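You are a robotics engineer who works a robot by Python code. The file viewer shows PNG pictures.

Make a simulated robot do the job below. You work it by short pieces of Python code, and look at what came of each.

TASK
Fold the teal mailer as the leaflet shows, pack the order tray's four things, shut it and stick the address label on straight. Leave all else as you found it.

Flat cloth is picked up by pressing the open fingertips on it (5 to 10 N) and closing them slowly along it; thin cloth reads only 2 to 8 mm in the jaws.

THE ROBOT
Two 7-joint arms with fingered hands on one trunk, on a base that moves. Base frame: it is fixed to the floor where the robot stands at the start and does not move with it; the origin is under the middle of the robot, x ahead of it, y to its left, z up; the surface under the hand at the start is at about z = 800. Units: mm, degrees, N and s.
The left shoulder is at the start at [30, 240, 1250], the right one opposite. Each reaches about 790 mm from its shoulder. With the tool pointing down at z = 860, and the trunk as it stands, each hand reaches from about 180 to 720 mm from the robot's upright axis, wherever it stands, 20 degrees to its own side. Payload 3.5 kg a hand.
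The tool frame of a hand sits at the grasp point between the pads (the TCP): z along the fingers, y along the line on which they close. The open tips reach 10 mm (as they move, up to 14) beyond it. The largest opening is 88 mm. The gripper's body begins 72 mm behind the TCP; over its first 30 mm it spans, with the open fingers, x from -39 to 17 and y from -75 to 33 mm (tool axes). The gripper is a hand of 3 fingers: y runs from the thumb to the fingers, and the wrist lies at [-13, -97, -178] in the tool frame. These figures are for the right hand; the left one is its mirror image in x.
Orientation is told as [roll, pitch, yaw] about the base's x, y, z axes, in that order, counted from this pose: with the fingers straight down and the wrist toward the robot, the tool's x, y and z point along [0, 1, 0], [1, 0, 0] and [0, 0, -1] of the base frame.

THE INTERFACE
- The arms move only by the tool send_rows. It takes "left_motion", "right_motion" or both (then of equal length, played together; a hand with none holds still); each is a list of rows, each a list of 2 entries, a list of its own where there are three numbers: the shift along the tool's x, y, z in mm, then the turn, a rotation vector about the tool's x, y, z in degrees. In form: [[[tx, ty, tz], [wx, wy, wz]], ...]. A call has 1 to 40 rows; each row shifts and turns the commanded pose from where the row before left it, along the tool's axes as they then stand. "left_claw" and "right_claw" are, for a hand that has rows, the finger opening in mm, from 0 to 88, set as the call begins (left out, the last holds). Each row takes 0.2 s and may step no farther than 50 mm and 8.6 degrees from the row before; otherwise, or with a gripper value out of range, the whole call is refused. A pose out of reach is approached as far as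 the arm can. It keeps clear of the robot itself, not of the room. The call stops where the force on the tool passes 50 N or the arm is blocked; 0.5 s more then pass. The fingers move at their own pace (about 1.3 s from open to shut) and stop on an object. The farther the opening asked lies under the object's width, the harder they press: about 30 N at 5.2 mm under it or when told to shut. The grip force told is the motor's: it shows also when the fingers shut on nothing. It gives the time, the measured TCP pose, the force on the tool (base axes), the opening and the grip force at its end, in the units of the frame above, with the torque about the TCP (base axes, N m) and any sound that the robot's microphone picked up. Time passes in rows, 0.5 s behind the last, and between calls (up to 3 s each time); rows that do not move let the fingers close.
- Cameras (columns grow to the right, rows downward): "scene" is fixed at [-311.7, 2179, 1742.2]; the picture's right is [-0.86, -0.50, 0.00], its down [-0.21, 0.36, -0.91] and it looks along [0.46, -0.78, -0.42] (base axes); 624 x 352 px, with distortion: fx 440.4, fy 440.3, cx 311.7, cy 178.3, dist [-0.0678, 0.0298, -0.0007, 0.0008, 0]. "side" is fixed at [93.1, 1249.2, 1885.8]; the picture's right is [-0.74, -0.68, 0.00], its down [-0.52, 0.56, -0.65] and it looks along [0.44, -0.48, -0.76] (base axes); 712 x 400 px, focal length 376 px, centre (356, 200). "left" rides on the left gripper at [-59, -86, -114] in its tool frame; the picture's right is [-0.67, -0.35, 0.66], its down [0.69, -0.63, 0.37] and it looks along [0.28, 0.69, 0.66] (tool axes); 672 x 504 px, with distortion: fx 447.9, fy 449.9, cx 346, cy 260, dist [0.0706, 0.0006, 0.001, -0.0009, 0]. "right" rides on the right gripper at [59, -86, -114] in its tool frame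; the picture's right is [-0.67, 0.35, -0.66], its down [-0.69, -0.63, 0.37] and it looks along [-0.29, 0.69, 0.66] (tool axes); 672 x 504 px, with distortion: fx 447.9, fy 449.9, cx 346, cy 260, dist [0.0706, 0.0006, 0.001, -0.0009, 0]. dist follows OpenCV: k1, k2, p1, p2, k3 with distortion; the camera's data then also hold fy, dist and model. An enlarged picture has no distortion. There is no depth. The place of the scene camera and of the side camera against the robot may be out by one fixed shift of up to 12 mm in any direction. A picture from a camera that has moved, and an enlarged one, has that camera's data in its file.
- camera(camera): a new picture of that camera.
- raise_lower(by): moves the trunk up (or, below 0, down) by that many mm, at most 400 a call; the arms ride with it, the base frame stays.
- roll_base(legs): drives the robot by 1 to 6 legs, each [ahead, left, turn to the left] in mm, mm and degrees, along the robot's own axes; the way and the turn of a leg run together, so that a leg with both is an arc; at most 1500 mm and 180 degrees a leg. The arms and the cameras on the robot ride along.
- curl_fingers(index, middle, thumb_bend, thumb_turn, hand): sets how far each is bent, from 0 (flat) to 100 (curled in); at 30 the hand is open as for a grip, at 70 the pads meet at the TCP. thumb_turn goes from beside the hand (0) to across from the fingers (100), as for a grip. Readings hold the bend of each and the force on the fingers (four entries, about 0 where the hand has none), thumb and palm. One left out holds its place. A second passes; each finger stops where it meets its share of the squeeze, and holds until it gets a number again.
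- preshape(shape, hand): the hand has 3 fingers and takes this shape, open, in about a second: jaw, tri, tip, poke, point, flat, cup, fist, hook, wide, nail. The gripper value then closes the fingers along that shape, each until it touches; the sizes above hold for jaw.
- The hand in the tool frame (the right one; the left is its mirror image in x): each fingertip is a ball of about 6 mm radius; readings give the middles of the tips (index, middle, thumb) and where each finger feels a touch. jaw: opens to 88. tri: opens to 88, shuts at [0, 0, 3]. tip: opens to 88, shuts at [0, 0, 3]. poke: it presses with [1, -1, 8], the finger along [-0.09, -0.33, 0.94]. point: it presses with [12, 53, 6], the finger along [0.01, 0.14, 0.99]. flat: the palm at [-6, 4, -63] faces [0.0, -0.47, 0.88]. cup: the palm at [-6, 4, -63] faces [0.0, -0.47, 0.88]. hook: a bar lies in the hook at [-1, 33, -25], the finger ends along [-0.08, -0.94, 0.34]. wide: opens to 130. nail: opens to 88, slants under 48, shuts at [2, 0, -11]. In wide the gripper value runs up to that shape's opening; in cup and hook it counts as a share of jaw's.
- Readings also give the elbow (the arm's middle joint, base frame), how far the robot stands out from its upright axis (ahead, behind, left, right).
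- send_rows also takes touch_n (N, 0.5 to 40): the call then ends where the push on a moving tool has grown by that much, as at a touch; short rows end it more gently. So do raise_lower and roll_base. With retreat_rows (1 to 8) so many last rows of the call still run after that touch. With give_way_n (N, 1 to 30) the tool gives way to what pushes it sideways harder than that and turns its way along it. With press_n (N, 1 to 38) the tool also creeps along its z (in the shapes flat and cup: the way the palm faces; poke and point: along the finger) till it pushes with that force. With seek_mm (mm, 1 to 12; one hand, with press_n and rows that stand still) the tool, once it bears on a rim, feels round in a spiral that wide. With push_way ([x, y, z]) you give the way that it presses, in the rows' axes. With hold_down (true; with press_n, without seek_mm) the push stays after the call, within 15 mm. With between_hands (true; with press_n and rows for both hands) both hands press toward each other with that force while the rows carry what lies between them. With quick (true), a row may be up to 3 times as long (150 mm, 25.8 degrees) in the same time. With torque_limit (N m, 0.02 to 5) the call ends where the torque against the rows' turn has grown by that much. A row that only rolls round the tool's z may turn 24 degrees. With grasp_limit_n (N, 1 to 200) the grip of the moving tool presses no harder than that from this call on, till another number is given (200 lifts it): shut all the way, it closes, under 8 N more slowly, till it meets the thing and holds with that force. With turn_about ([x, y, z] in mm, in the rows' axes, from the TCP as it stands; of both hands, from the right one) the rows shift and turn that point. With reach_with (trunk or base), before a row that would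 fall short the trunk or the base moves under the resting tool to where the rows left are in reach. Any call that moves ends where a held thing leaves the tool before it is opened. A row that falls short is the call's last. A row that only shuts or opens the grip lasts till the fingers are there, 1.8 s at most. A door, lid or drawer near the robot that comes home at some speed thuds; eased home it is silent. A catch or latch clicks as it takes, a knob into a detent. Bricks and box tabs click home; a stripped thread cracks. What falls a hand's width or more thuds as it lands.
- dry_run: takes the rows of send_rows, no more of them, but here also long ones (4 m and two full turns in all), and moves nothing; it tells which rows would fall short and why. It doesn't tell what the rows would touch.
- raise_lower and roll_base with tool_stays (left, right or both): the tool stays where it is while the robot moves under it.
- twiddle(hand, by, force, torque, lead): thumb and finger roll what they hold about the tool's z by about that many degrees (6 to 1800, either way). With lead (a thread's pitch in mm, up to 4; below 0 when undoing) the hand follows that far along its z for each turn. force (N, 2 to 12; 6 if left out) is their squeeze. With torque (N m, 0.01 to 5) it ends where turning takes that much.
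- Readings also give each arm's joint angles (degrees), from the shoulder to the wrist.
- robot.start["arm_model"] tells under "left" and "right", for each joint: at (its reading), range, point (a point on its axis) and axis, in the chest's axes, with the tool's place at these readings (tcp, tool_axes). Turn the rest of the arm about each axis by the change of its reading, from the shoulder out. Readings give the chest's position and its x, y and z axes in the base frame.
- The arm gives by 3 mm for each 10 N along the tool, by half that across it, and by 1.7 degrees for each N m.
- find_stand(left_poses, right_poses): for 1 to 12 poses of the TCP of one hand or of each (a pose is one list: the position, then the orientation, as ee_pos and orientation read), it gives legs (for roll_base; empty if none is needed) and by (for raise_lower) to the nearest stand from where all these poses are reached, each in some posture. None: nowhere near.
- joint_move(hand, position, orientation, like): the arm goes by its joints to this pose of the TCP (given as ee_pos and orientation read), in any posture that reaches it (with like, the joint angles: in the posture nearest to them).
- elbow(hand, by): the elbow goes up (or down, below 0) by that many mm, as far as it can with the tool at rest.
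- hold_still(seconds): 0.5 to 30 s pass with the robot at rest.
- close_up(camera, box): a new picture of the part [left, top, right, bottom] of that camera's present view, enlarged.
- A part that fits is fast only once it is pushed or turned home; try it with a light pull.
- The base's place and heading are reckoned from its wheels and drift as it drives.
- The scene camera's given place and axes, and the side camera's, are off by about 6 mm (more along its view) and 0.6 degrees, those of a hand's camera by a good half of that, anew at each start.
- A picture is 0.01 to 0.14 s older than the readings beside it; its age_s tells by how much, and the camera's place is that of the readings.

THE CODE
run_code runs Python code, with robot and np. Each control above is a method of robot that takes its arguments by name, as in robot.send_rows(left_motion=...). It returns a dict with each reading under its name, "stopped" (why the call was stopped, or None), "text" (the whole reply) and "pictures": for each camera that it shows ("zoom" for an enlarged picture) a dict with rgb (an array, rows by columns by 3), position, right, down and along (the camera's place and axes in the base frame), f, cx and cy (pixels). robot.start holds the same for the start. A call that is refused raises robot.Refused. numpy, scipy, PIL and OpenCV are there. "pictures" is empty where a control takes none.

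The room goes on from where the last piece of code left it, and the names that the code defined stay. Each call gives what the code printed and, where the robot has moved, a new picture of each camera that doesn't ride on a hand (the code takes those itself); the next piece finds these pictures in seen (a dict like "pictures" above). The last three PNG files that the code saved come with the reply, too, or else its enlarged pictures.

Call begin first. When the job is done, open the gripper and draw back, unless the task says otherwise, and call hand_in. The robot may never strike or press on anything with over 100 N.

Request:
begin()

```text
The code runs in /workdir/runs/start0.
time: 0.0
left_ee_pos: [453.2, 343.5, 1028.9]
left_orientation: [0.0, 0.1, 0.0]
left_force: [0.5, 0.1, 0.6]
left_torque: [0.0, 0.01, -0.01]
left_finger_gap: 87.8
left_gripper_force: 0.0
left_shape: jaw
left_bend: [30.0, 30.0, 30.0, 97.0]
left_finger forces: [0.0, 0.1, 0.0, 0.1, 0.1, 0.0]
left_fingertips: [[-4.5, 48.6, 1.6], [8.4, 50.4, 2.8], [-0.6, -50.0, 1.0]]
left_joint angles: [15.7, 52.2, 0.4, 123.5, 77.7, -107.4, 63.6]
left_elbow: [116.5, 472.9, 1080.1]
right_ee_pos: [429.4, -82.0, 1025.8]
right_orientation: [0.0, 0.2, -0.2]
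right_force: [-0.6, 0.4, -0.3]
right_torque: [0.01, 0.02, 0.01]
right_finger_gap: 87.2
right_gripper_force: 0.0
right_shape: jaw
right_bend: [30.0, 30.0, 30.0, 97.0]
right_finger forces: [0.0, 0.0, 0.1, 0.0, 0.0, 0.0]
right_fingertips: [[5.2, 49.0, 2.3], [-9.2, 49.6, 2.1], [0.2, -49.7, 1.3]]
right_joint angles: [23.9, -9.6, -17.0, 126.0, 39.6, -145.3, 71.6]
right_elbow: [153.3, -168.6, 983.6]
trunk travel left (down, up): [-325.0, 129.0]
robot x, y, heading: [-1.3, 4.3, -0.1]
stands out: [517.0, 248.0, 556.0, 302.0]
chest position: [3.6, 5.2, 1252.8]
chest axes: [[0.9981, -0.0005, -0.0616], [0.0002, 1.0, -0.0043], [0.0616, 0.0043, 0.9981]]
at 0 s; pictures: scene, side
```

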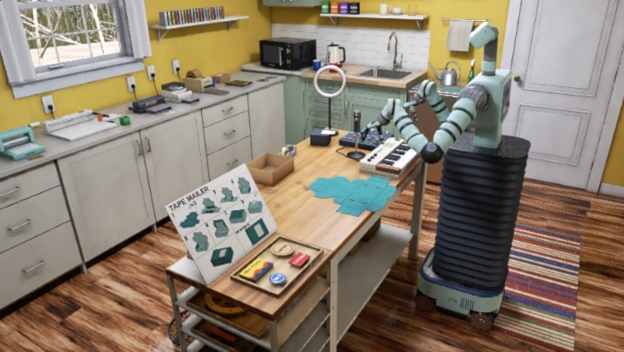

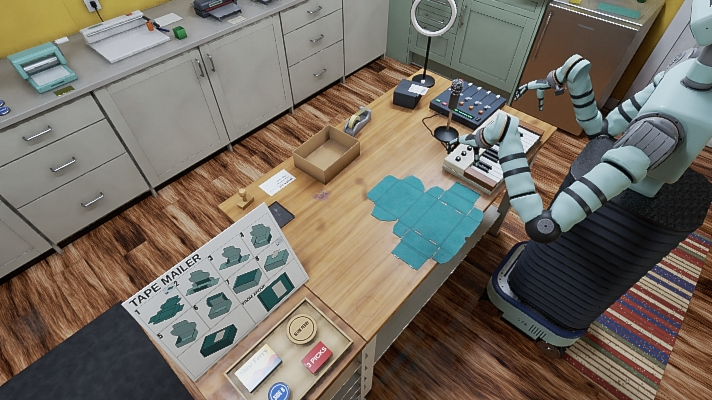

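```python
from PIL import Image
import cv2, json
def save(p,name):
    Image.fromarray(np.asarray(p['rgb']).astype(np.uint8)).save(name)
r=robot.close_up(camera='side',box=[110,195,320,390]); save(r['pictures']['zoom'],'a.png'); print(r['text']); print(r['pictures']['zoom']['rgb'].shape)
r=robot.close_up(camera='scene',box=[160,160,290,290]); save(r['pictures']['zoom'],'b.png')
r=robot.close_up(camera='side',box=[350,160,500,280]); save(r['pictures']['zoom'],'c.png')
print(robot.start.keys())
print(robot.start['arm_model'])
```

```text
2.05 times; it has an f, cx and cy of its own
(400, 712, 3)
dict_keys(['stopped', 'text', 'time', 'left_ee_pos', 'left_orientation', 'left_force', 'left_torque', 'left_finger_gap', 'left_gripper_force', 'left_shape', 'left_bend', 'left_finger forces', 'left_fingertips', 'left_joint angles', 'left_elbow', 'right_ee_pos', 'right_orientation', 'right_force', 'right_torque', 'right_finger_gap', 'right_gripper_force', 'right_shape', 'right_bend', 'right_finger forces', 'right_fingertips', 'right_joint angles', 'right_elbow', 'trunk travel left (down, up)', 'robot x, y, heading', 'stands out', 'chest position', 'chest axes', 'pictures', 'arm_model'])
{'left': {'at': [15.71, 52.18, 0.38, 123.5, 77.71, -107.4, 63.59], 'range': [[-66.0, 170.0], [-23.0, 147.0], [-147.0, 147.0], [2.0, 144.0], [-164.0, 164.0], [-164.0, 164.0], [-172.0, 172.0]], 'point': [[20.3, 167.6, -0.9], [25.7, 234.8, 0.2], [46.6, 305.6, -51.9], [122.8, 468.5, -165.5], [205.0, 440.7, -124.6], [335.5, 344.2, -17.6], [371.8, 344.6, -58.9]], 'axis': [[0.0049, -0.9541, -0.2996], [0.9585, -0.0809, 0.2734], [-0.2307, -0.7835, 0.577], [0.1738, -0.6167, -0.7678], [-0.671, 0.4965, -0.5507], [-0.9134, -0.3822, -0.1399], [-0.66, -0.0064, 0.7513]], 'slides': [False, False, False, False, False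, False, False], 'tcp': [445.4, 333.0, -187.7], 'tool_axes': [[0.0017, 1.0, 0.01], [0.9972, -0.0025, 0.0749], [0.0749, 0.0098, -0.9971]]}, 'right': {'at': [23.87, -9.62, -16.97, 126.03, 39.55, -145.33, 71.57], 'range': [[-66.0, 170.0], [-23.0, 147.0], [-147.0, 147.0], [2.0, 144.0], [-164.0, 164.0], [-164.0, 164.0], [-172.0, 172.0]], 'point': [[20.4, -178.4, -2.4], [28.5, -245.3, -0.9], [62.4, -227.8, -82.8], [165.1, -175.5, -261.6], [227.8, -145.2, -195.6], [312.9, -104.9, -25.6], [349.2, -104.7, -66.9]], 'axis': [[-0.0044, -0.9566, 0.2914], [-0.9082, -0.1181, -0.4014], [0.3754, 0.1937, -0.9064], [0.4419, -0.897, -0.0086], [0.438, 0.2073, 0.8747], [0.9458, -0.28, 0.1645], [0.6606, 0.0038, -0.7508]], 'slides': [False, False, False, False, False, False, False], 'tcp': [423.0, -91.2, -195.4], 'tool_axes': [[0.0049, 0.9999, 0.0094], [0.9971, -0.0056, 0.0757], [0.0757, 0.009, -0.9971]]}}
at 0 s; pictures: a.png, b.png, c.png
```

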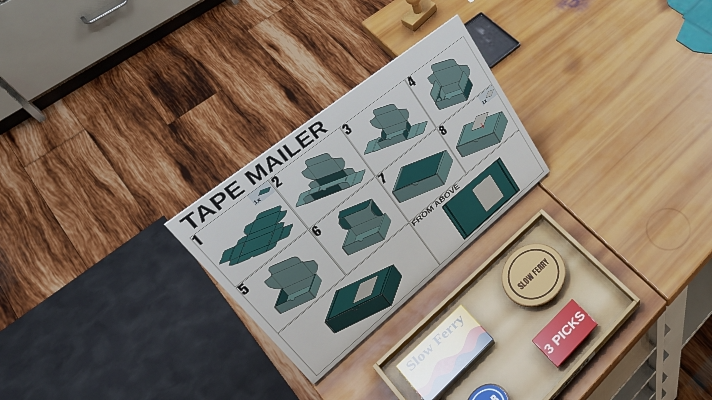

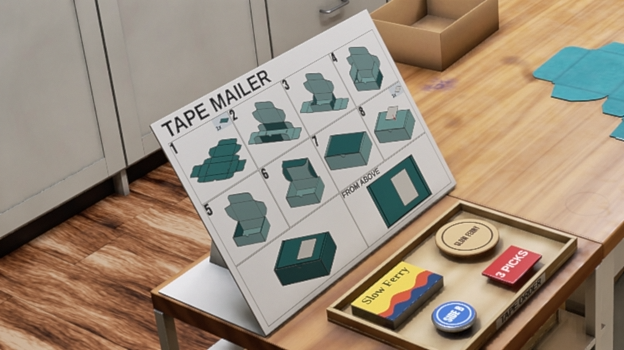

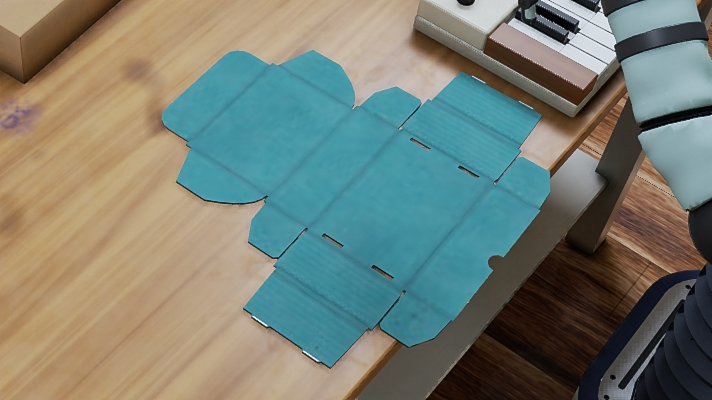

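```python
r=robot.close_up(camera='scene',box=[175,180,235,235]); save(r['pictures']['zoom'],'a.png'); print(r['text'])
r=robot.close_up(camera='scene',box=[215,170,275,225]); save(r['pictures']['zoom'],'b.png')
r=robot.close_up(camera='scene',box=[190,215,280,275]); save(r['pictures']['zoom'],'c.png')
```

```text
6.30 times; it has an f, cx and cy of its own
at 0 s; pictures: a.png, b.png, c.png
```

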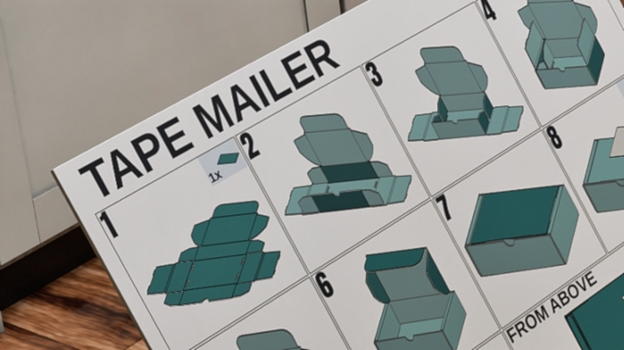

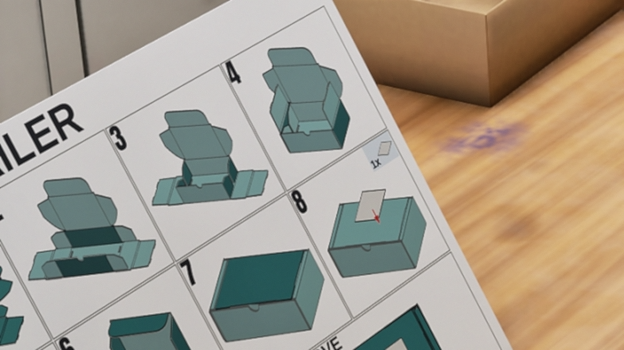

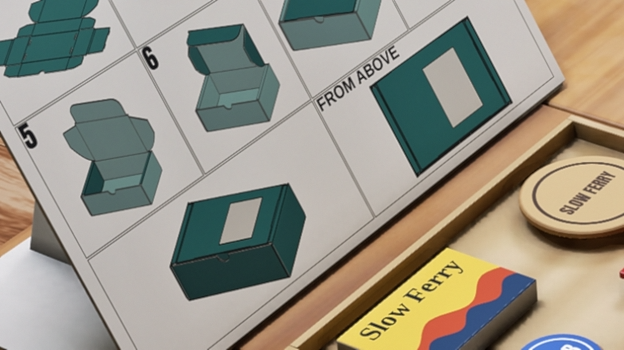

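```python
r=robot.close_up(camera='side',box=[135,255,235,335]); save(r['pictures']['zoom'],'a.png'); print(r['text'])
r=robot.close_up(camera='side',box=[205,215,305,295]); save(r['pictures']['zoom'],'b.png')
r=robot.close_up(camera='side',box=[200,90,380,230]); save(r['pictures']['zoom'],'c.png')
```

```text
5.00 times; it has an f, cx and cy of its own
at 0 s; pictures: a.png, b.png, c.png
```

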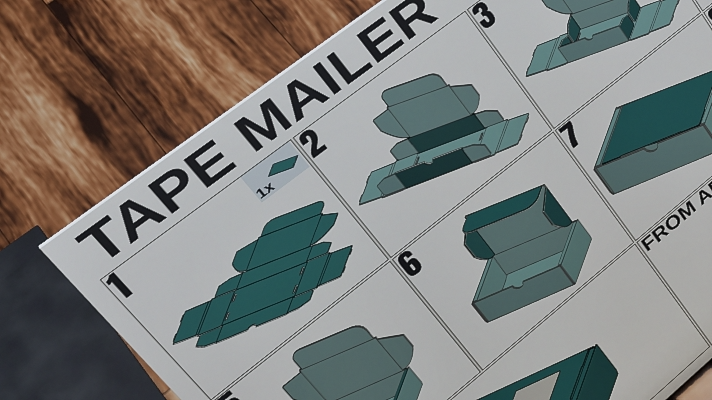

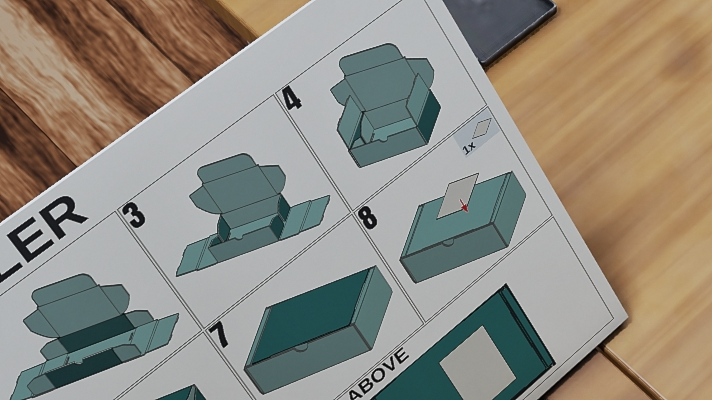

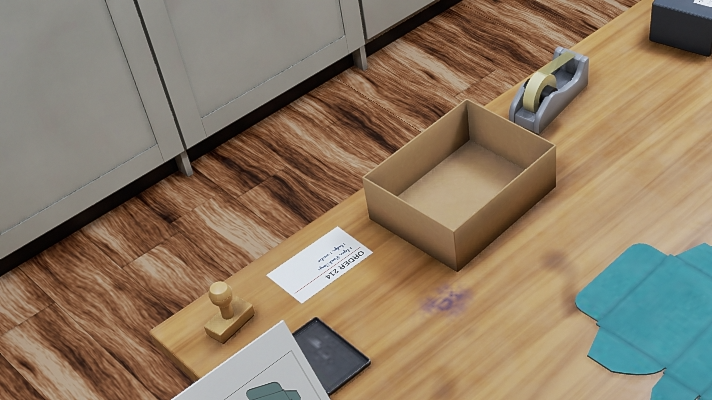

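```python
r=robot.close_up(camera='side',box=[380,65,450,125]); save(r['pictures']['zoom'],'a.png'); print(r['text'])
r=robot.camera(camera='left'); save(r['pictures']['left'],'b.png'); print({k:v for k,v in r['pictures']['left'].items() if k!='rgb'})
r=robot.camera(camera='right'); save(r['pictures']['right'],'c.png')
print({k:v for k,v in robot.start['pictures']['side'].items() if k!='rgb'})
print({k:v for k,v in robot.start['pictures']['scene'].items() if k!='rgb'})
```

```text
6.67 times; it has an f, cx and cy of its own
{'position': array([ 367.1,  283.9, 1143. ]), 'right': array([-0.3534, -0.6684, -0.6546]), 'down': array([-0.6281,  0.688 , -0.3635]), 'along': array([ 0.6932,  0.2828, -0.6629]), 'f': 447.9, 'cx': 346.0, 'cy': 260.0, 'fy': 449.9, 'dist': array([ 0.0706,  0.0006,  0.001 , -0.0009,  0.    ]), 'model': 'radial', 'age_s': 0.021}
{'position': array([  93.1, 1249.2, 1885.8]), 'right': array([-0.7363, -0.6767,  0.    ]), 'down': array([-0.5153,  0.5607, -0.6481]), 'along': array([ 0.4385, -0.4772, -0.7616]), 'f': 376.3, 'cx': 356.0, 'cy': 200.0, 'age_s': 0.041}
{'position': array([-311.7, 2179. , 1742.2]), 'right': array([-0.8635, -0.5043,  0.    ]), 'down': array([-0.211 ,  0.3613, -0.9083]), 'along': array([ 0.4581, -0.7843, -0.4184]), 'f': 440.4, 'cx': 311.7, 'cy': 178.3, 'fy': 440.3, 'dist': array([-0.0678,  0.0298, -0.0007,  0.0008,  0.    ]), 'model': 'radial', 'age_s': 0.039}
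at 0 s; pictures: a.png, b.png, c.png
```

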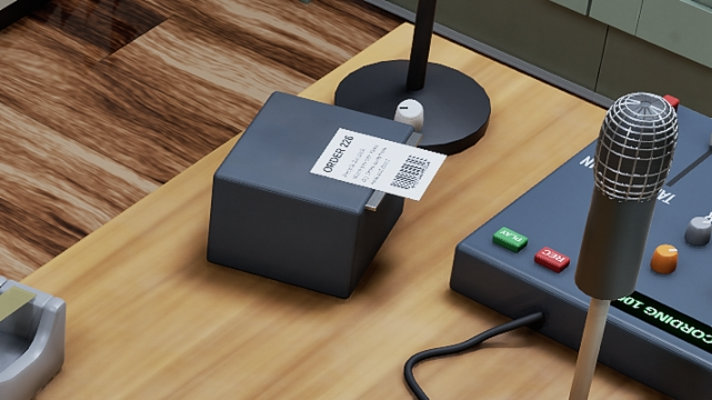

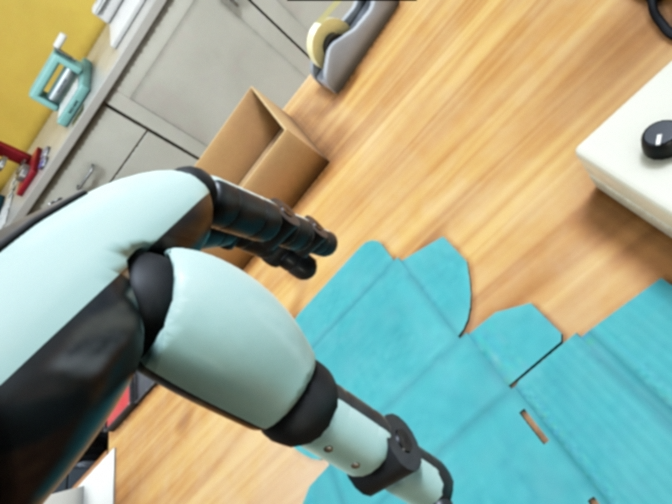

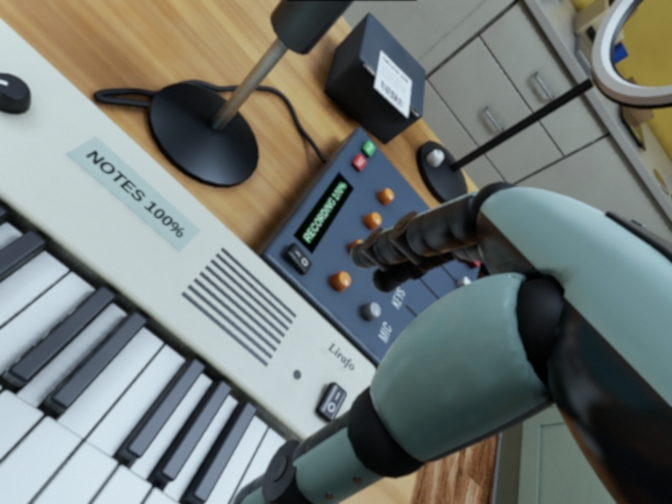

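```python
from scipy.spatial.transform import Rotation as Rot
def camaxes(p):
    R=np.stack([np.array(p['right'],float),np.array(p['down'],float),np.array(p['along'],float)],1)
    U,S,Vt=np.linalg.svd(R); return U@Vt
def Kd(p):
    K=np.array([[p['f'],0,p['cx']],[0,p.get('fy',p['f']),p['cy']],[0,0,1]],float)
    d=np.array(p['dist'],float) if p.get('dist') is not None else np.zeros(5)
    return K,d
def proj(p,X):
    X=np.atleast_2d(np.array(X,float)); R=camaxes(p); Xc=(X-np.array(p['position']))@R
    K,d=Kd(p); x=Xc[:,0]/Xc[:,2]; y=Xc[:,1]/Xc[:,2]; r2=x*x+y*y
    k=1+d[0]*r2+d[1]*r2*r2+d[4]*r2**3
    xd=x*k+2*d[2]*x*y+d[3]*(r2+2*x*x); yd=y*k+d[2]*(r2+2*y*y)+2*d[3]*x*y
    uv=np.stack([K[0,0]*xd+K[0,2],K[1,1]*yd+K[1,2]],1); uv[Xc[:,2]<=0]=-1e4
    return uv
def ray(p,uv):
    K,d=Kd(p); n=cv2.undistortPoints(np.array(uv,float).reshape(-1,1,2),K,d).reshape(-1,2)
    v=np.c_[n,np.ones(len(n))]@camaxes(p).T
    return v/np.linalg.norm(v,axis=1,keepdims=True)
def hit(p,uv,z=800):
    v=ray(p,uv); o=np.array(p['position'],float); t=(z-o[2])/v[:,2]
    return o+v*t[:,None]
def tri(ps,uvs):
    A=np.zeros((3,3)); b=np.zeros(3); L=[]
    for p,uv in zip(ps,uvs):
        v=ray(p,uv)[0]; o=np.array(p['position'],float); M=np.eye(3)-np.outer(v,v); A+=M; b+=M@o; L.append((M,o))
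    X=np.linalg.solve(A,b); return X,[float(np.linalg.norm(M@(X-o))) for M,o in L]
def ortho(p,xr,yr,z=800,s=2.0,grid=50,name=None):
    # up = +x, left=+y
    W=int((yr[1]-yr[0])*s); H=int((xr[1]-xr[0])*s)
    jj,ii=np.meshgrid(np.arange(W),np.arange(H))
    X=np.stack([xr[1]-ii/s,yr[1]-jj/s,np.full(ii.shape,float(z))],-1).reshape(-1,3)
    uv=proj(p,X).reshape(H,W,2).astype(np.float32)
    im=cv2.remap(np.asarray(p['rgb']).astype(np.uint8),uv[...,0],uv[...,1],cv2.INTER_CUBIC)
    im=np.ascontiguousarray(im)
    if grid:
        ov=im.copy()
        for x in np.arange(np.ceil(xr[0]/grid)*grid,xr[1]+1,grid):
            i=int(round((xr[1]-x)*s)); cv2.line(ov,(0,i),(W,i),(255,255,255),1); cv2.putText(im,str(int(x)),(2,i-2),0,0.4,(255,0,0),1); cv2.putText(ov,str(int(x)),(2,i-2),0,0.4,(255,0,0),1)
        for y in np.arange(np.ceil(yr[0]/grid)*grid,yr[1]+1,grid):
            j=int(round((yr[1]-y)*s)); cv2.line(ov,(j,0),(j,H),(255,255,255),1); cv2.putText(im,str(int(y)),(j+2,12),0,0.4,(255,0,0),1); cv2.putText(ov,str(int(y)),(j+2,12),0,0.4,(255,0,0),1)
        im=cv2.addWeighted(im,0.7,ov,0.3,0)
    if name: Image.fromarray(im).save(name)
    return im
S0=robot.start['pictures']['side']; C0=robot.start['pictures']['scene']
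ortho(S0,(200,1100),(-500,1200),s=0.7,grid=100,name='a.png')
zs=robot.close_up(camera='side',box=[355,165,495,275])['pictures']['zoom']
ortho(zs,(230,720),(130,600),s=2,name='b.png')
zc=robot.close_up(camera='scene',box=[300,165,405,225])['pictures']['zoom']
ortho(zc,(230,720),(130,600),s=2,name='c.png')
```

```text
at 0 s; pictures: a.png, b.png, c.png
```

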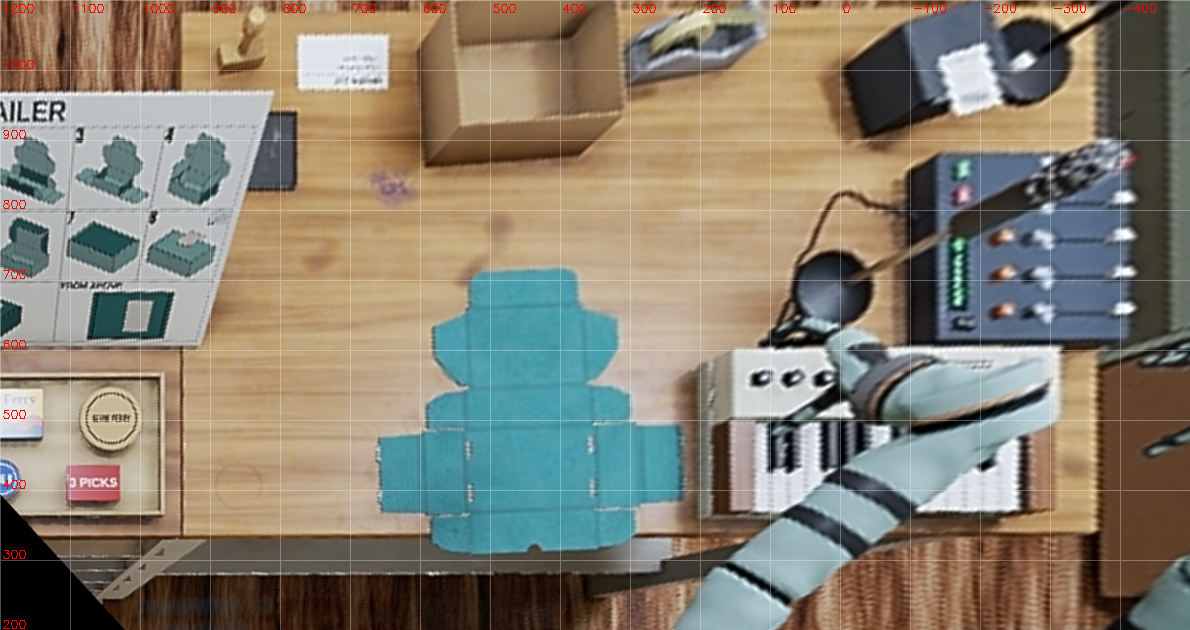

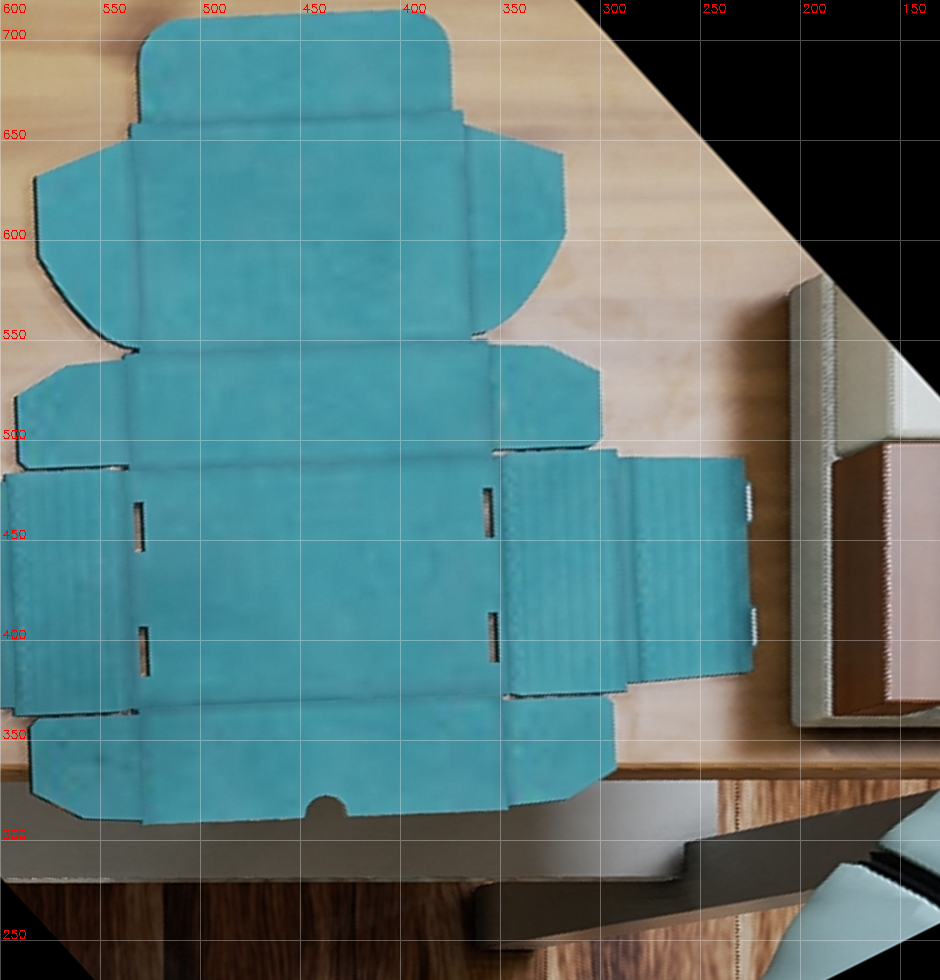

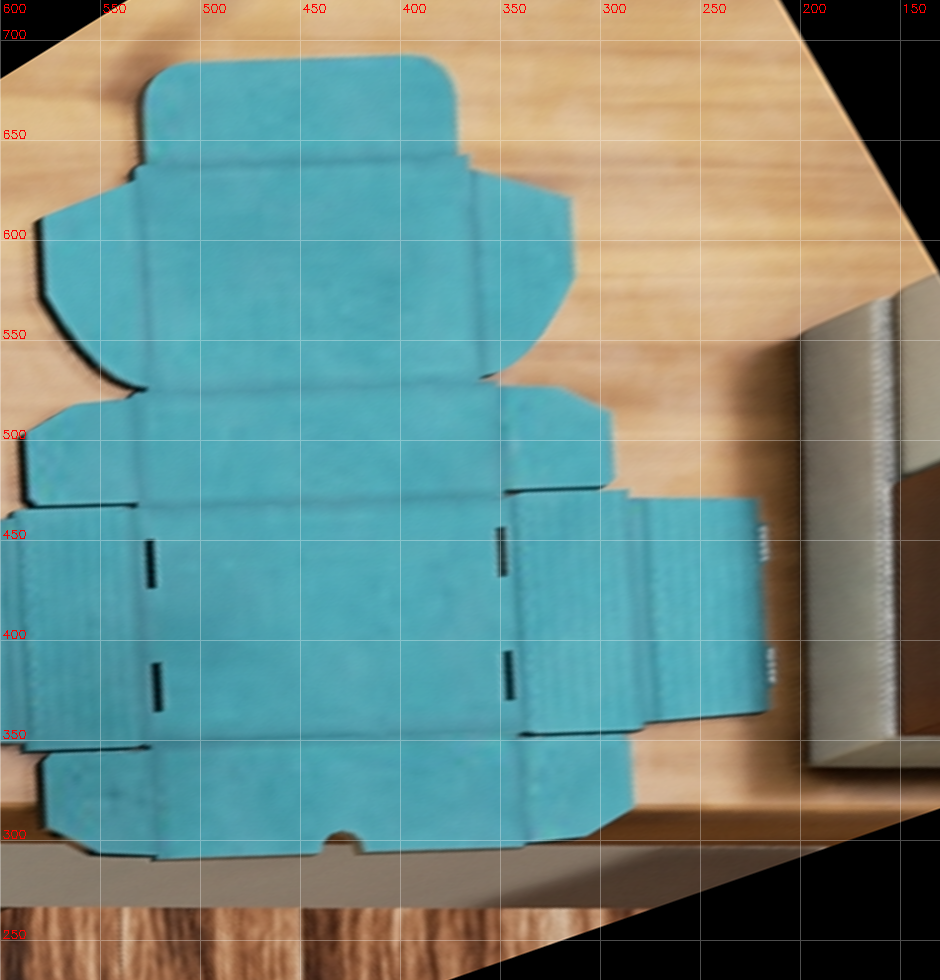

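```python
R0=np.array([[0,1,0],[1,0,0],[0,0,-1]],float).T
def RM(rpy): return Rot.from_euler('xyz',rpy,degrees=True).as_matrix()@R0
def RPY(R): return Rot.from_matrix(R@R0.T).as_euler('xyz',degrees=True)
def rot(axis,deg):
    a=np.array(axis,float); return Rot.from_rotvec(a/np.linalg.norm(a)*np.radians(deg)).as_matrix()
ST=dict(robot.start); CMD={}
def upd(r):
    for k,v in r.items():
        if k not in('pictures',): ST[k]=v
    return r
def pose(h): return np.array(ST[h+'_ee_pos'],float),RM(ST[h+'_orientation'])
def sync(h=None):
    for k in ([h] if h else ['left','right']): CMD[k]=pose(k)
sync()
def tips(h):
    p,R=pose(h); return p+np.array(ST[h+'_fingertips'])@R.T
def show(hs=('left','right')):
    if isinstance(hs,str): hs=[hs]
    for h in hs:
        print(h[0].upper(),'p',np.round(ST[h+'_ee_pos'],1),'o',np.round(ST[h+'_orientation'],1),'F',ST[h+'_force'],'gap',ST[h+'_finger_gap'],'gf',ST[h+'_gripper_force'],'ff',ST[h+'_finger forces'],'cmd-err',np.round(pose(h)[0]-CMD[h][0],1))
    if ST.get('stopped'): print('STOPPED',ST['stopped'])
def interp(a,b,mm=20,deg=6):
    (p0,Ra),(p1,Rb)=a,b
    rv=Rot.from_matrix(Ra.T@Rb).as_rotvec()
    n=int(max(1,np.ceil(np.linalg.norm(p1-p0)/mm-1e-6),np.ceil(np.degrees(np.linalg.norm(rv))/deg-1e-6)))
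    return [(p0+(p1-p0)*i/n,Ra@Rot.from_rotvec(rv*i/n).as_matrix()) for i in range(1,n+1)]
def torows(a,path):
    rows=[]; p,R=a
    for q,Q in path:
        rows.append([[float(x) for x in R.T@(q-p)],[float(x) for x in np.degrees(Rot.from_matrix(R.T@Q).as_rotvec())]]); p,R=q,Q
    return rows
def expand(h,wps,mm,deg):
    a=CMD[h]; out=[]
    for w in wps:
        p,R=w
        p=a[0] if p is None else np.array(p,float)
        R=a[1] if R is None else (RM(R) if np.shape(R)==(3,) else np.array(R))
        out+=interp(a,(p,R),mm,deg); a=(p,R)
    return out
def extra(r):
    keys=('time','left_','right_','trunk travel','robot x','stands out','chest ')
    L=[l for l in r['text'].split('\n') if l.strip() and not l.startswith(keys)]
    if L: print('  >>',' | '.join(L))
def run(left=None,right=None,mm=20,deg=6,lc=None,rc=None,quiet=False,**kw):
    P={}
    if left is not None: P['left']=expand('left',left,mm,deg)
    if right is not None: P['right']=expand('right',right,mm,deg)
    n=max(len(v) for v in P.values())
    for h in P: P[h]+= [P[h][-1]]*(n-len(P[h]))
    for i in range(0,n,40):
        a=dict(kw)
        for h in P: a[h+'_motion']=torows(CMD[h],P[h][i:i+40])
        if lc is not None: a['left_claw']=lc
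        if rc is not None: a['right_claw']=rc
        r=upd(robot.send_rows(**a)); extra(r)
        for h in P: CMD[h]=P[h][i:i+40][-1]
        if r['stopped'] or 'press_n' in kw or 'give_way_n' in kw:
            for h in P: sync(h)
        if r['stopped']: break
    if not quiet: show(list(P))
    return r
def go(h,p=None,o=None,claw=None,**kw):
    return run(**{h:[(p,o)],h[0]+'c':claw},**kw)
def path(h,wps,claw=None,**kw):
    return run(**{h:wps,h[0]+'c':claw},**kw)
def dry(h,wps,mm=100,deg=25):
    rows=torows(CMD[h],expand(h,wps,mm,deg))
    r=robot.dry_run(**{h+'_motion':rows[:40]}); print('dry:',r['text']); return r
def cam(c,name=None):
    p=robot.camera(camera=c)['pictures'][c]
    if name: save(p,name)
    return p
def zoom(c,box,name=None):
    p=robot.close_up(camera=c,box=[int(b) for b in box])['pictures']['zoom']
    if name: save(p,name)
    return p
def zoomat(c,X,half,name=None):
    p0={'side':S0,'scene':C0}.get(c) or cam(c)
    u,v=proj(p0,X)[0]; H,W=p0['rgb'].shape[:2]
    hw=half*W/H
    u=min(max(u,hw),W-hw); v=min(max(v,half),H-half)
    return zoom(c,[u-hw,v-half,u+hw,v+half],name)
r=upd(robot.roll_base(legs=[[0,520,0]])); print(r['text']); sync()
```

```text
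time: 3.6
left_ee_pos: [451.5, 854.7, 1026.7]
left_orientation: [-0.1, 0.2, 0.0]
left_force: [-0.6, -0.7, 0.3]
left_torque: [-0.01, -0.02, 0.01]
left_finger_gap: 87.8
left_gripper_force: 0.1
left_shape: jaw
left_bend: [30.0, 30.0, 30.0, 97.0]
left_finger forces: [0.0, 0.1, 0.0, 0.0, 0.0, 0.1]
left_fingertips: [[-4.5, 48.6, 1.6], [8.4, 50.4, 2.8], [-0.6, -50.0, 1.0]]
left_joint angles: [17.7, 51.1, -0.9, 119.7, 77.0, -106.5, 61.5]
left_elbow: [123.8, 979.8, 1075.0]
right_ee_pos: [429.0, 430.6, 1025.9]
right_orientation: [-0.1, 0.3, -0.2]
right_force: [-0.9, 0.5, 0.1]
right_torque: [0.02, 0.02, 0.0]
right_finger_gap: 87.3
right_gripper_force: 0.0
right_shape: jaw
right_bend: [30.0, 30.0, 30.0, 97.0]
right_finger forces: [0.0, 0.1, 0.0, 0.0, 0.1, 0.1]
right_fingertips: [[5.2, 49.0, 2.3], [-9.2, 49.6, 2.1], [0.2, -49.7, 1.3]]
right_joint angles: [25.9, -8.6, -16.1, 122.4, 39.8, -143.3, 71.4]
right_elbow: [161.2, 335.5, 987.6]
trunk travel left (down, up): [-325.0, 129.0]
robot x, y, heading: [-1.8, 513.8, -0.2]
stands out: [516.0, 249.0, 548.0, 305.0]
chest position: [-14.2, 514.9, 1249.9]
chest axes: [[0.9989, -0.0002, -0.0478], [0.0002, 1.0, -0.0018], [0.0478, 0.0018, 0.9989]]
at 4 s; pictures: scene, side
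```

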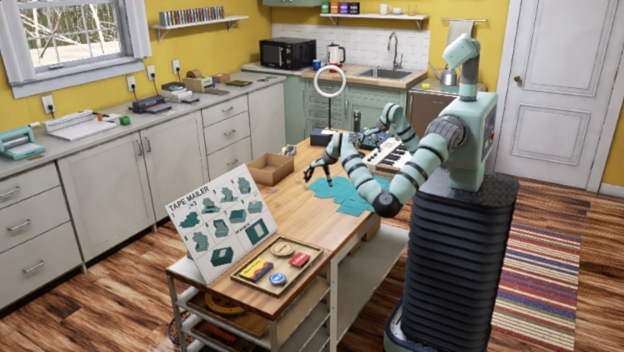

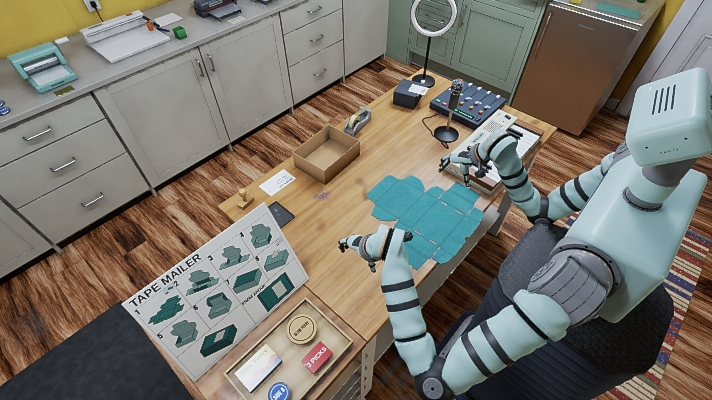

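```python
go('left',[430,900,1050],[0,0,55])
pl=cam('left','a.png'); pr=cam('right','b.png')
ortho(pr,(280,760),(200,700),s=2,name='c.png')
```

```text
>> left joints allow a turn about the tool's z of: [170.0, -10.0]
L p [ 429.5  897.4 1051.9] o [ 0.1 -0.1 54.8] F [-0.3, -0.1, -0.4] gap 87.8 gf 0.0 ff [0.0, 0.0, 0.0, 0.0, 0.1, 0.0] cmd-err [-0.5 -2.6  1.9]
at 7 s; pictures: scene, side, a.png, b.png, c.png
```

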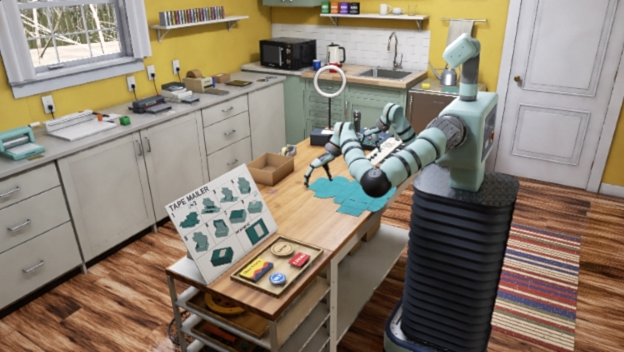

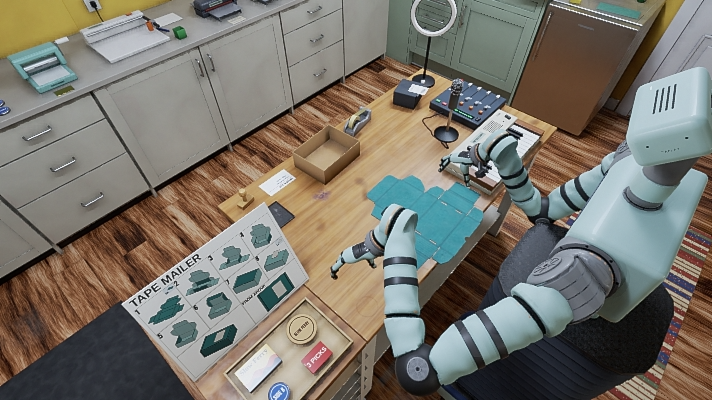

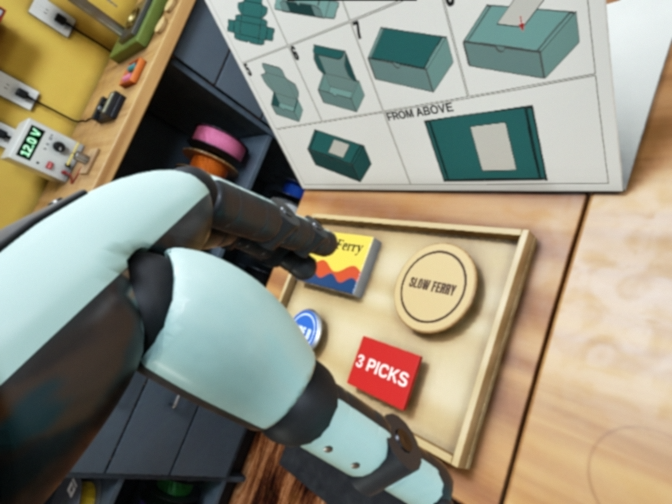

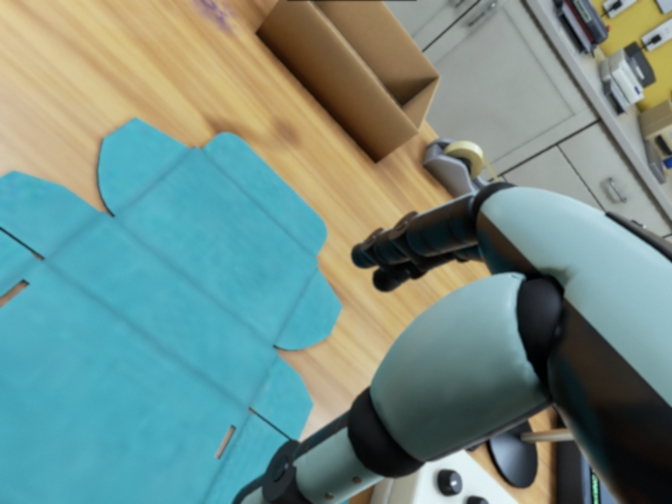

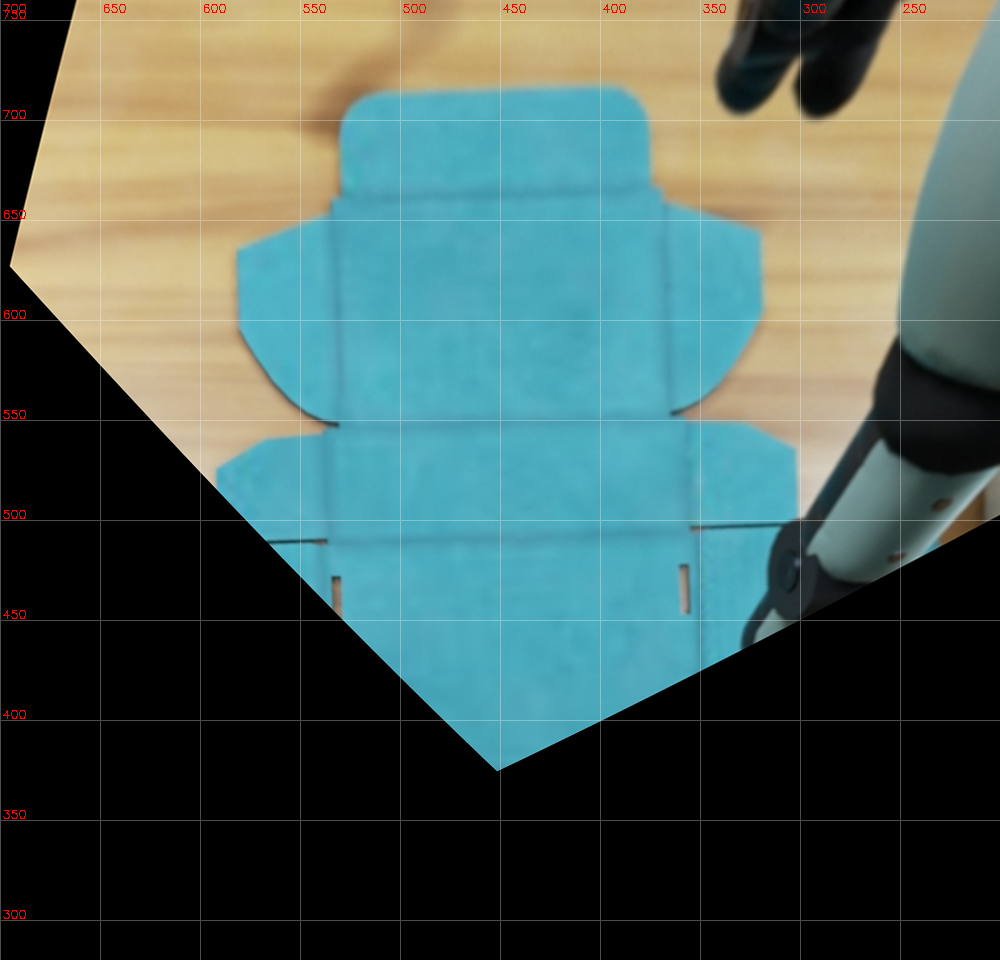

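```python
go('left',[420,1020,1080],[0,-25,50])
pl=cam('left','a.png')
```

```text
>> left joints allow a turn about the tool's z of: [60.0, -30.0]
L p [ 417.7 1019.4 1082.1] o [  0.1 -24.9  49.4] F [-0.2, 0.4, -0.2] gap 87.8 gf 0.1 ff [0.1, 0.0, 0.0, 0.1, 0.0, 0.0] cmd-err [-2.3 -0.6  2.1]
at 9 s; pictures: scene, side, a.png
```

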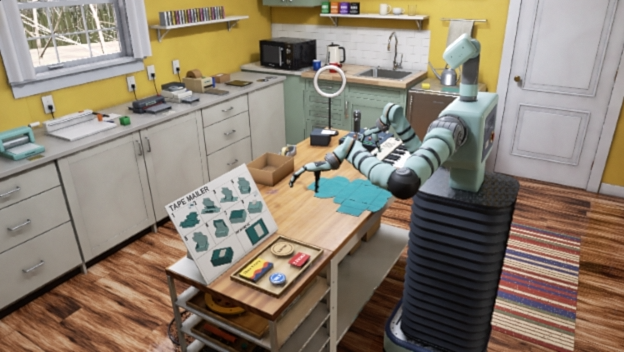

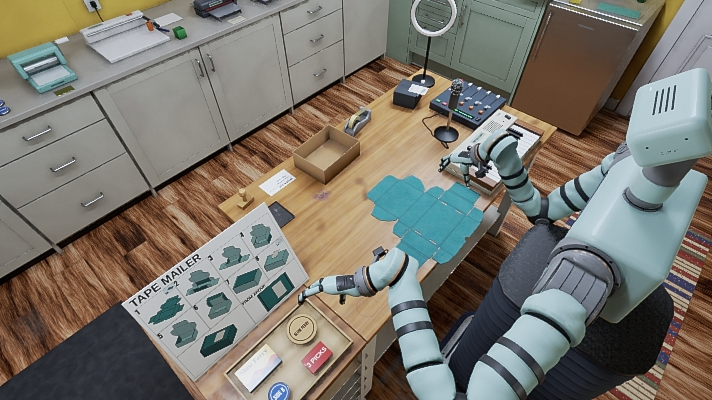

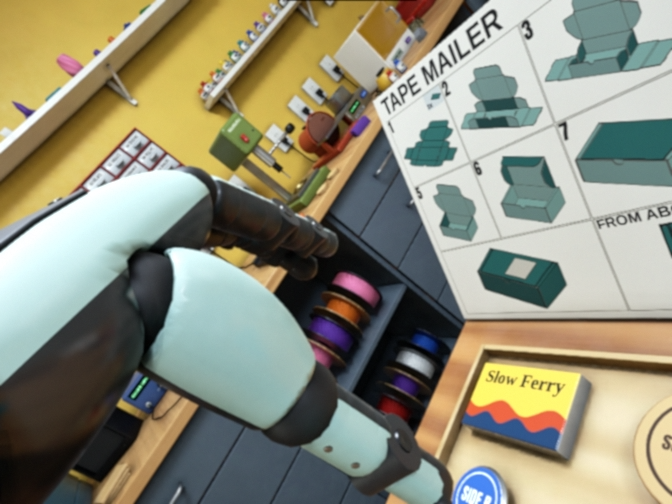

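```python
go('left',[420,1040,1080],[0,-22,25])
pl=cam('left','a.png')
z=zoom('left',[330,0,672,256],'b.png')
```

```text
>> left joints allow a turn about the tool's z of: [30.0, -60.0]
L p [ 418.3 1036.2 1082.4] o [  0.4 -22.   24.5] F [-0.6, -0.2, 0.2] gap 87.8 gf 0.1 ff [0.0, 0.0, 0.1, 0.0, 0.0, 0.0] cmd-err [-1.7 -3.8  2.4]
at 10 s; pictures: scene, side, a.png, b.png
```

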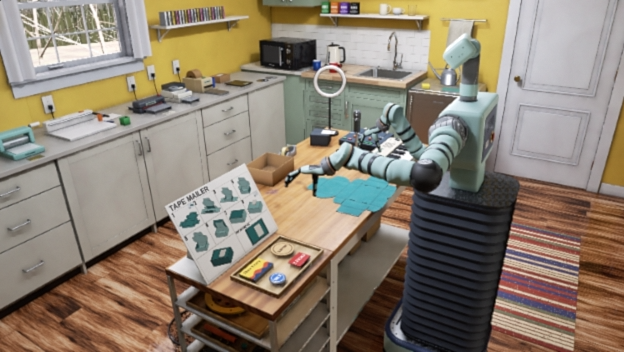

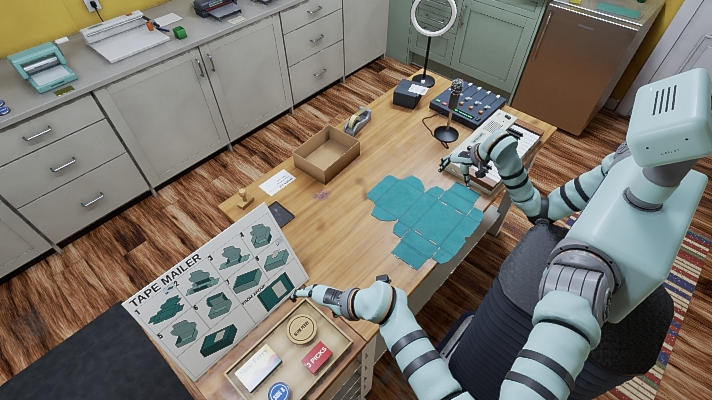

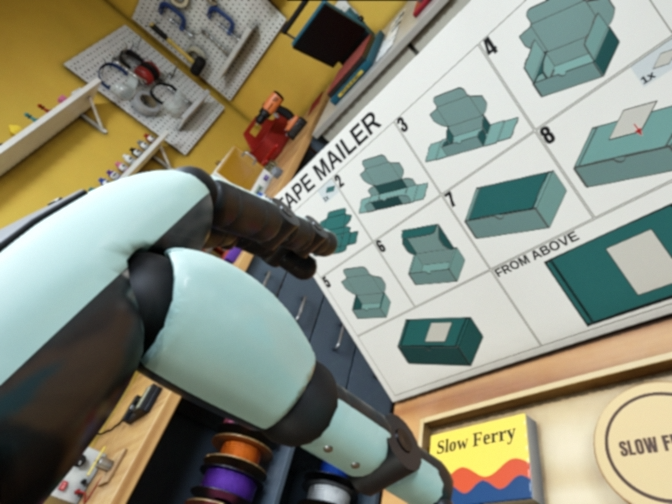

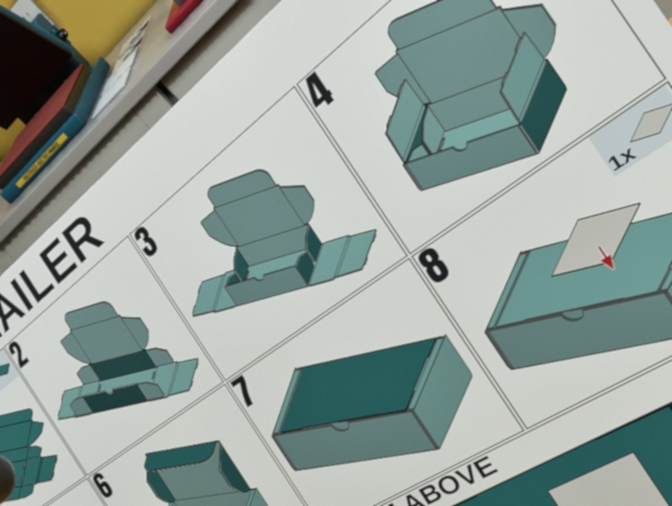

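```python
zl=zoom('side',[235,255,305,320],'a.png')
go('left',[450,760,1000],[0,0,0])
r=upd(robot.hold_still(seconds=1)); show()
ims=[]
for sh in ['poke','point','nail','flat','tip','jaw']:
    r=upd(robot.preshape(shape=sh,hand='left')); print(sh,r['left_bend'],r['left_fingertips'],r['left_finger_gap'])
    z=zoomat('scene',pose('left')[0]+[-30,0,60],30); ims.append(z['rgb'][:,100:524])
Image.fromarray(np.vstack([np.hstack(ims[:3]),np.hstack(ims[3:])]).astype(np.uint8)).save('b.png')
```

```text
>> left joints allow a turn about the tool's z of: [160.0, -50.0]
L p [ 446.8  757.7 1002.9] o [ 0.2 -0.2 -0.2] F [-0.2, -0.8, -0.3] gap 87.8 gf 0.2 ff [0.0, 0.0, 0.0, 0.0, 0.0, 0.0] cmd-err [-3.2 -2.3  2.9]
L p [ 447.   757.7 1002.8] o [ 0.2 -0.2 -0.2] F [-0.6, -0.8, 0.3] gap 87.8 gf 0.1 ff [0.0, 0.1, 0.0, 0.0, 0.0, 0.0] cmd-err [-3.  -2.3  2.8]
R p [ 429.6  429.5 1023.9] o [ 0.   0.2 -0.2] F [0.2, -0.3, -0.6] gap 87.3 gf 0.0 ff [0.0, 0.0, 0.0, 0.0, 0.0, 0.0] cmd-err [ 0.6 -1.1 -2. ]
poke [70.0, 90.0, 100.0, 90.0] [[-1.9, 2.0, 3.4], [6.4, -2.2, -34.7], [-11.7, 1.1, -31.8]] 0.0
point [26.0, 96.0, 100.0, 61.0] [[-11.6, 55.7, -1.9], [7.9, -6.8, -43.2], [-15.3, 27.6, -22.9]] 0.0
nail [30.0, 94.0, 33.0, 97.0] [[0.3, 49.5, 2.3], [8.1, -4.6, -41.0], [-2.2, -47.3, 1.6]] 82.4
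flat [0.0, 6.0, 33.0, 16.0] [[-8.9, 79.2, -19.9], [8.8, 83.4, -10.0], [-40.9, 42.8, -38.6]] 0.0
tip [30.0, 91.0, 33.0, 91.0] [[0.3, 50.1, 0.7], [8.3, -1.8, -37.8], [-7.8, -45.7, 3.3]] 78.0
jaw [31.0, 34.0, 34.0, 97.0] [[-3.9, 48.1, 3.6], [8.5, 45.1, 3.3], [-1.2, -50.4, 1.4]] 80.1
at 22 s; pictures: scene, side, a.png, b.png
```

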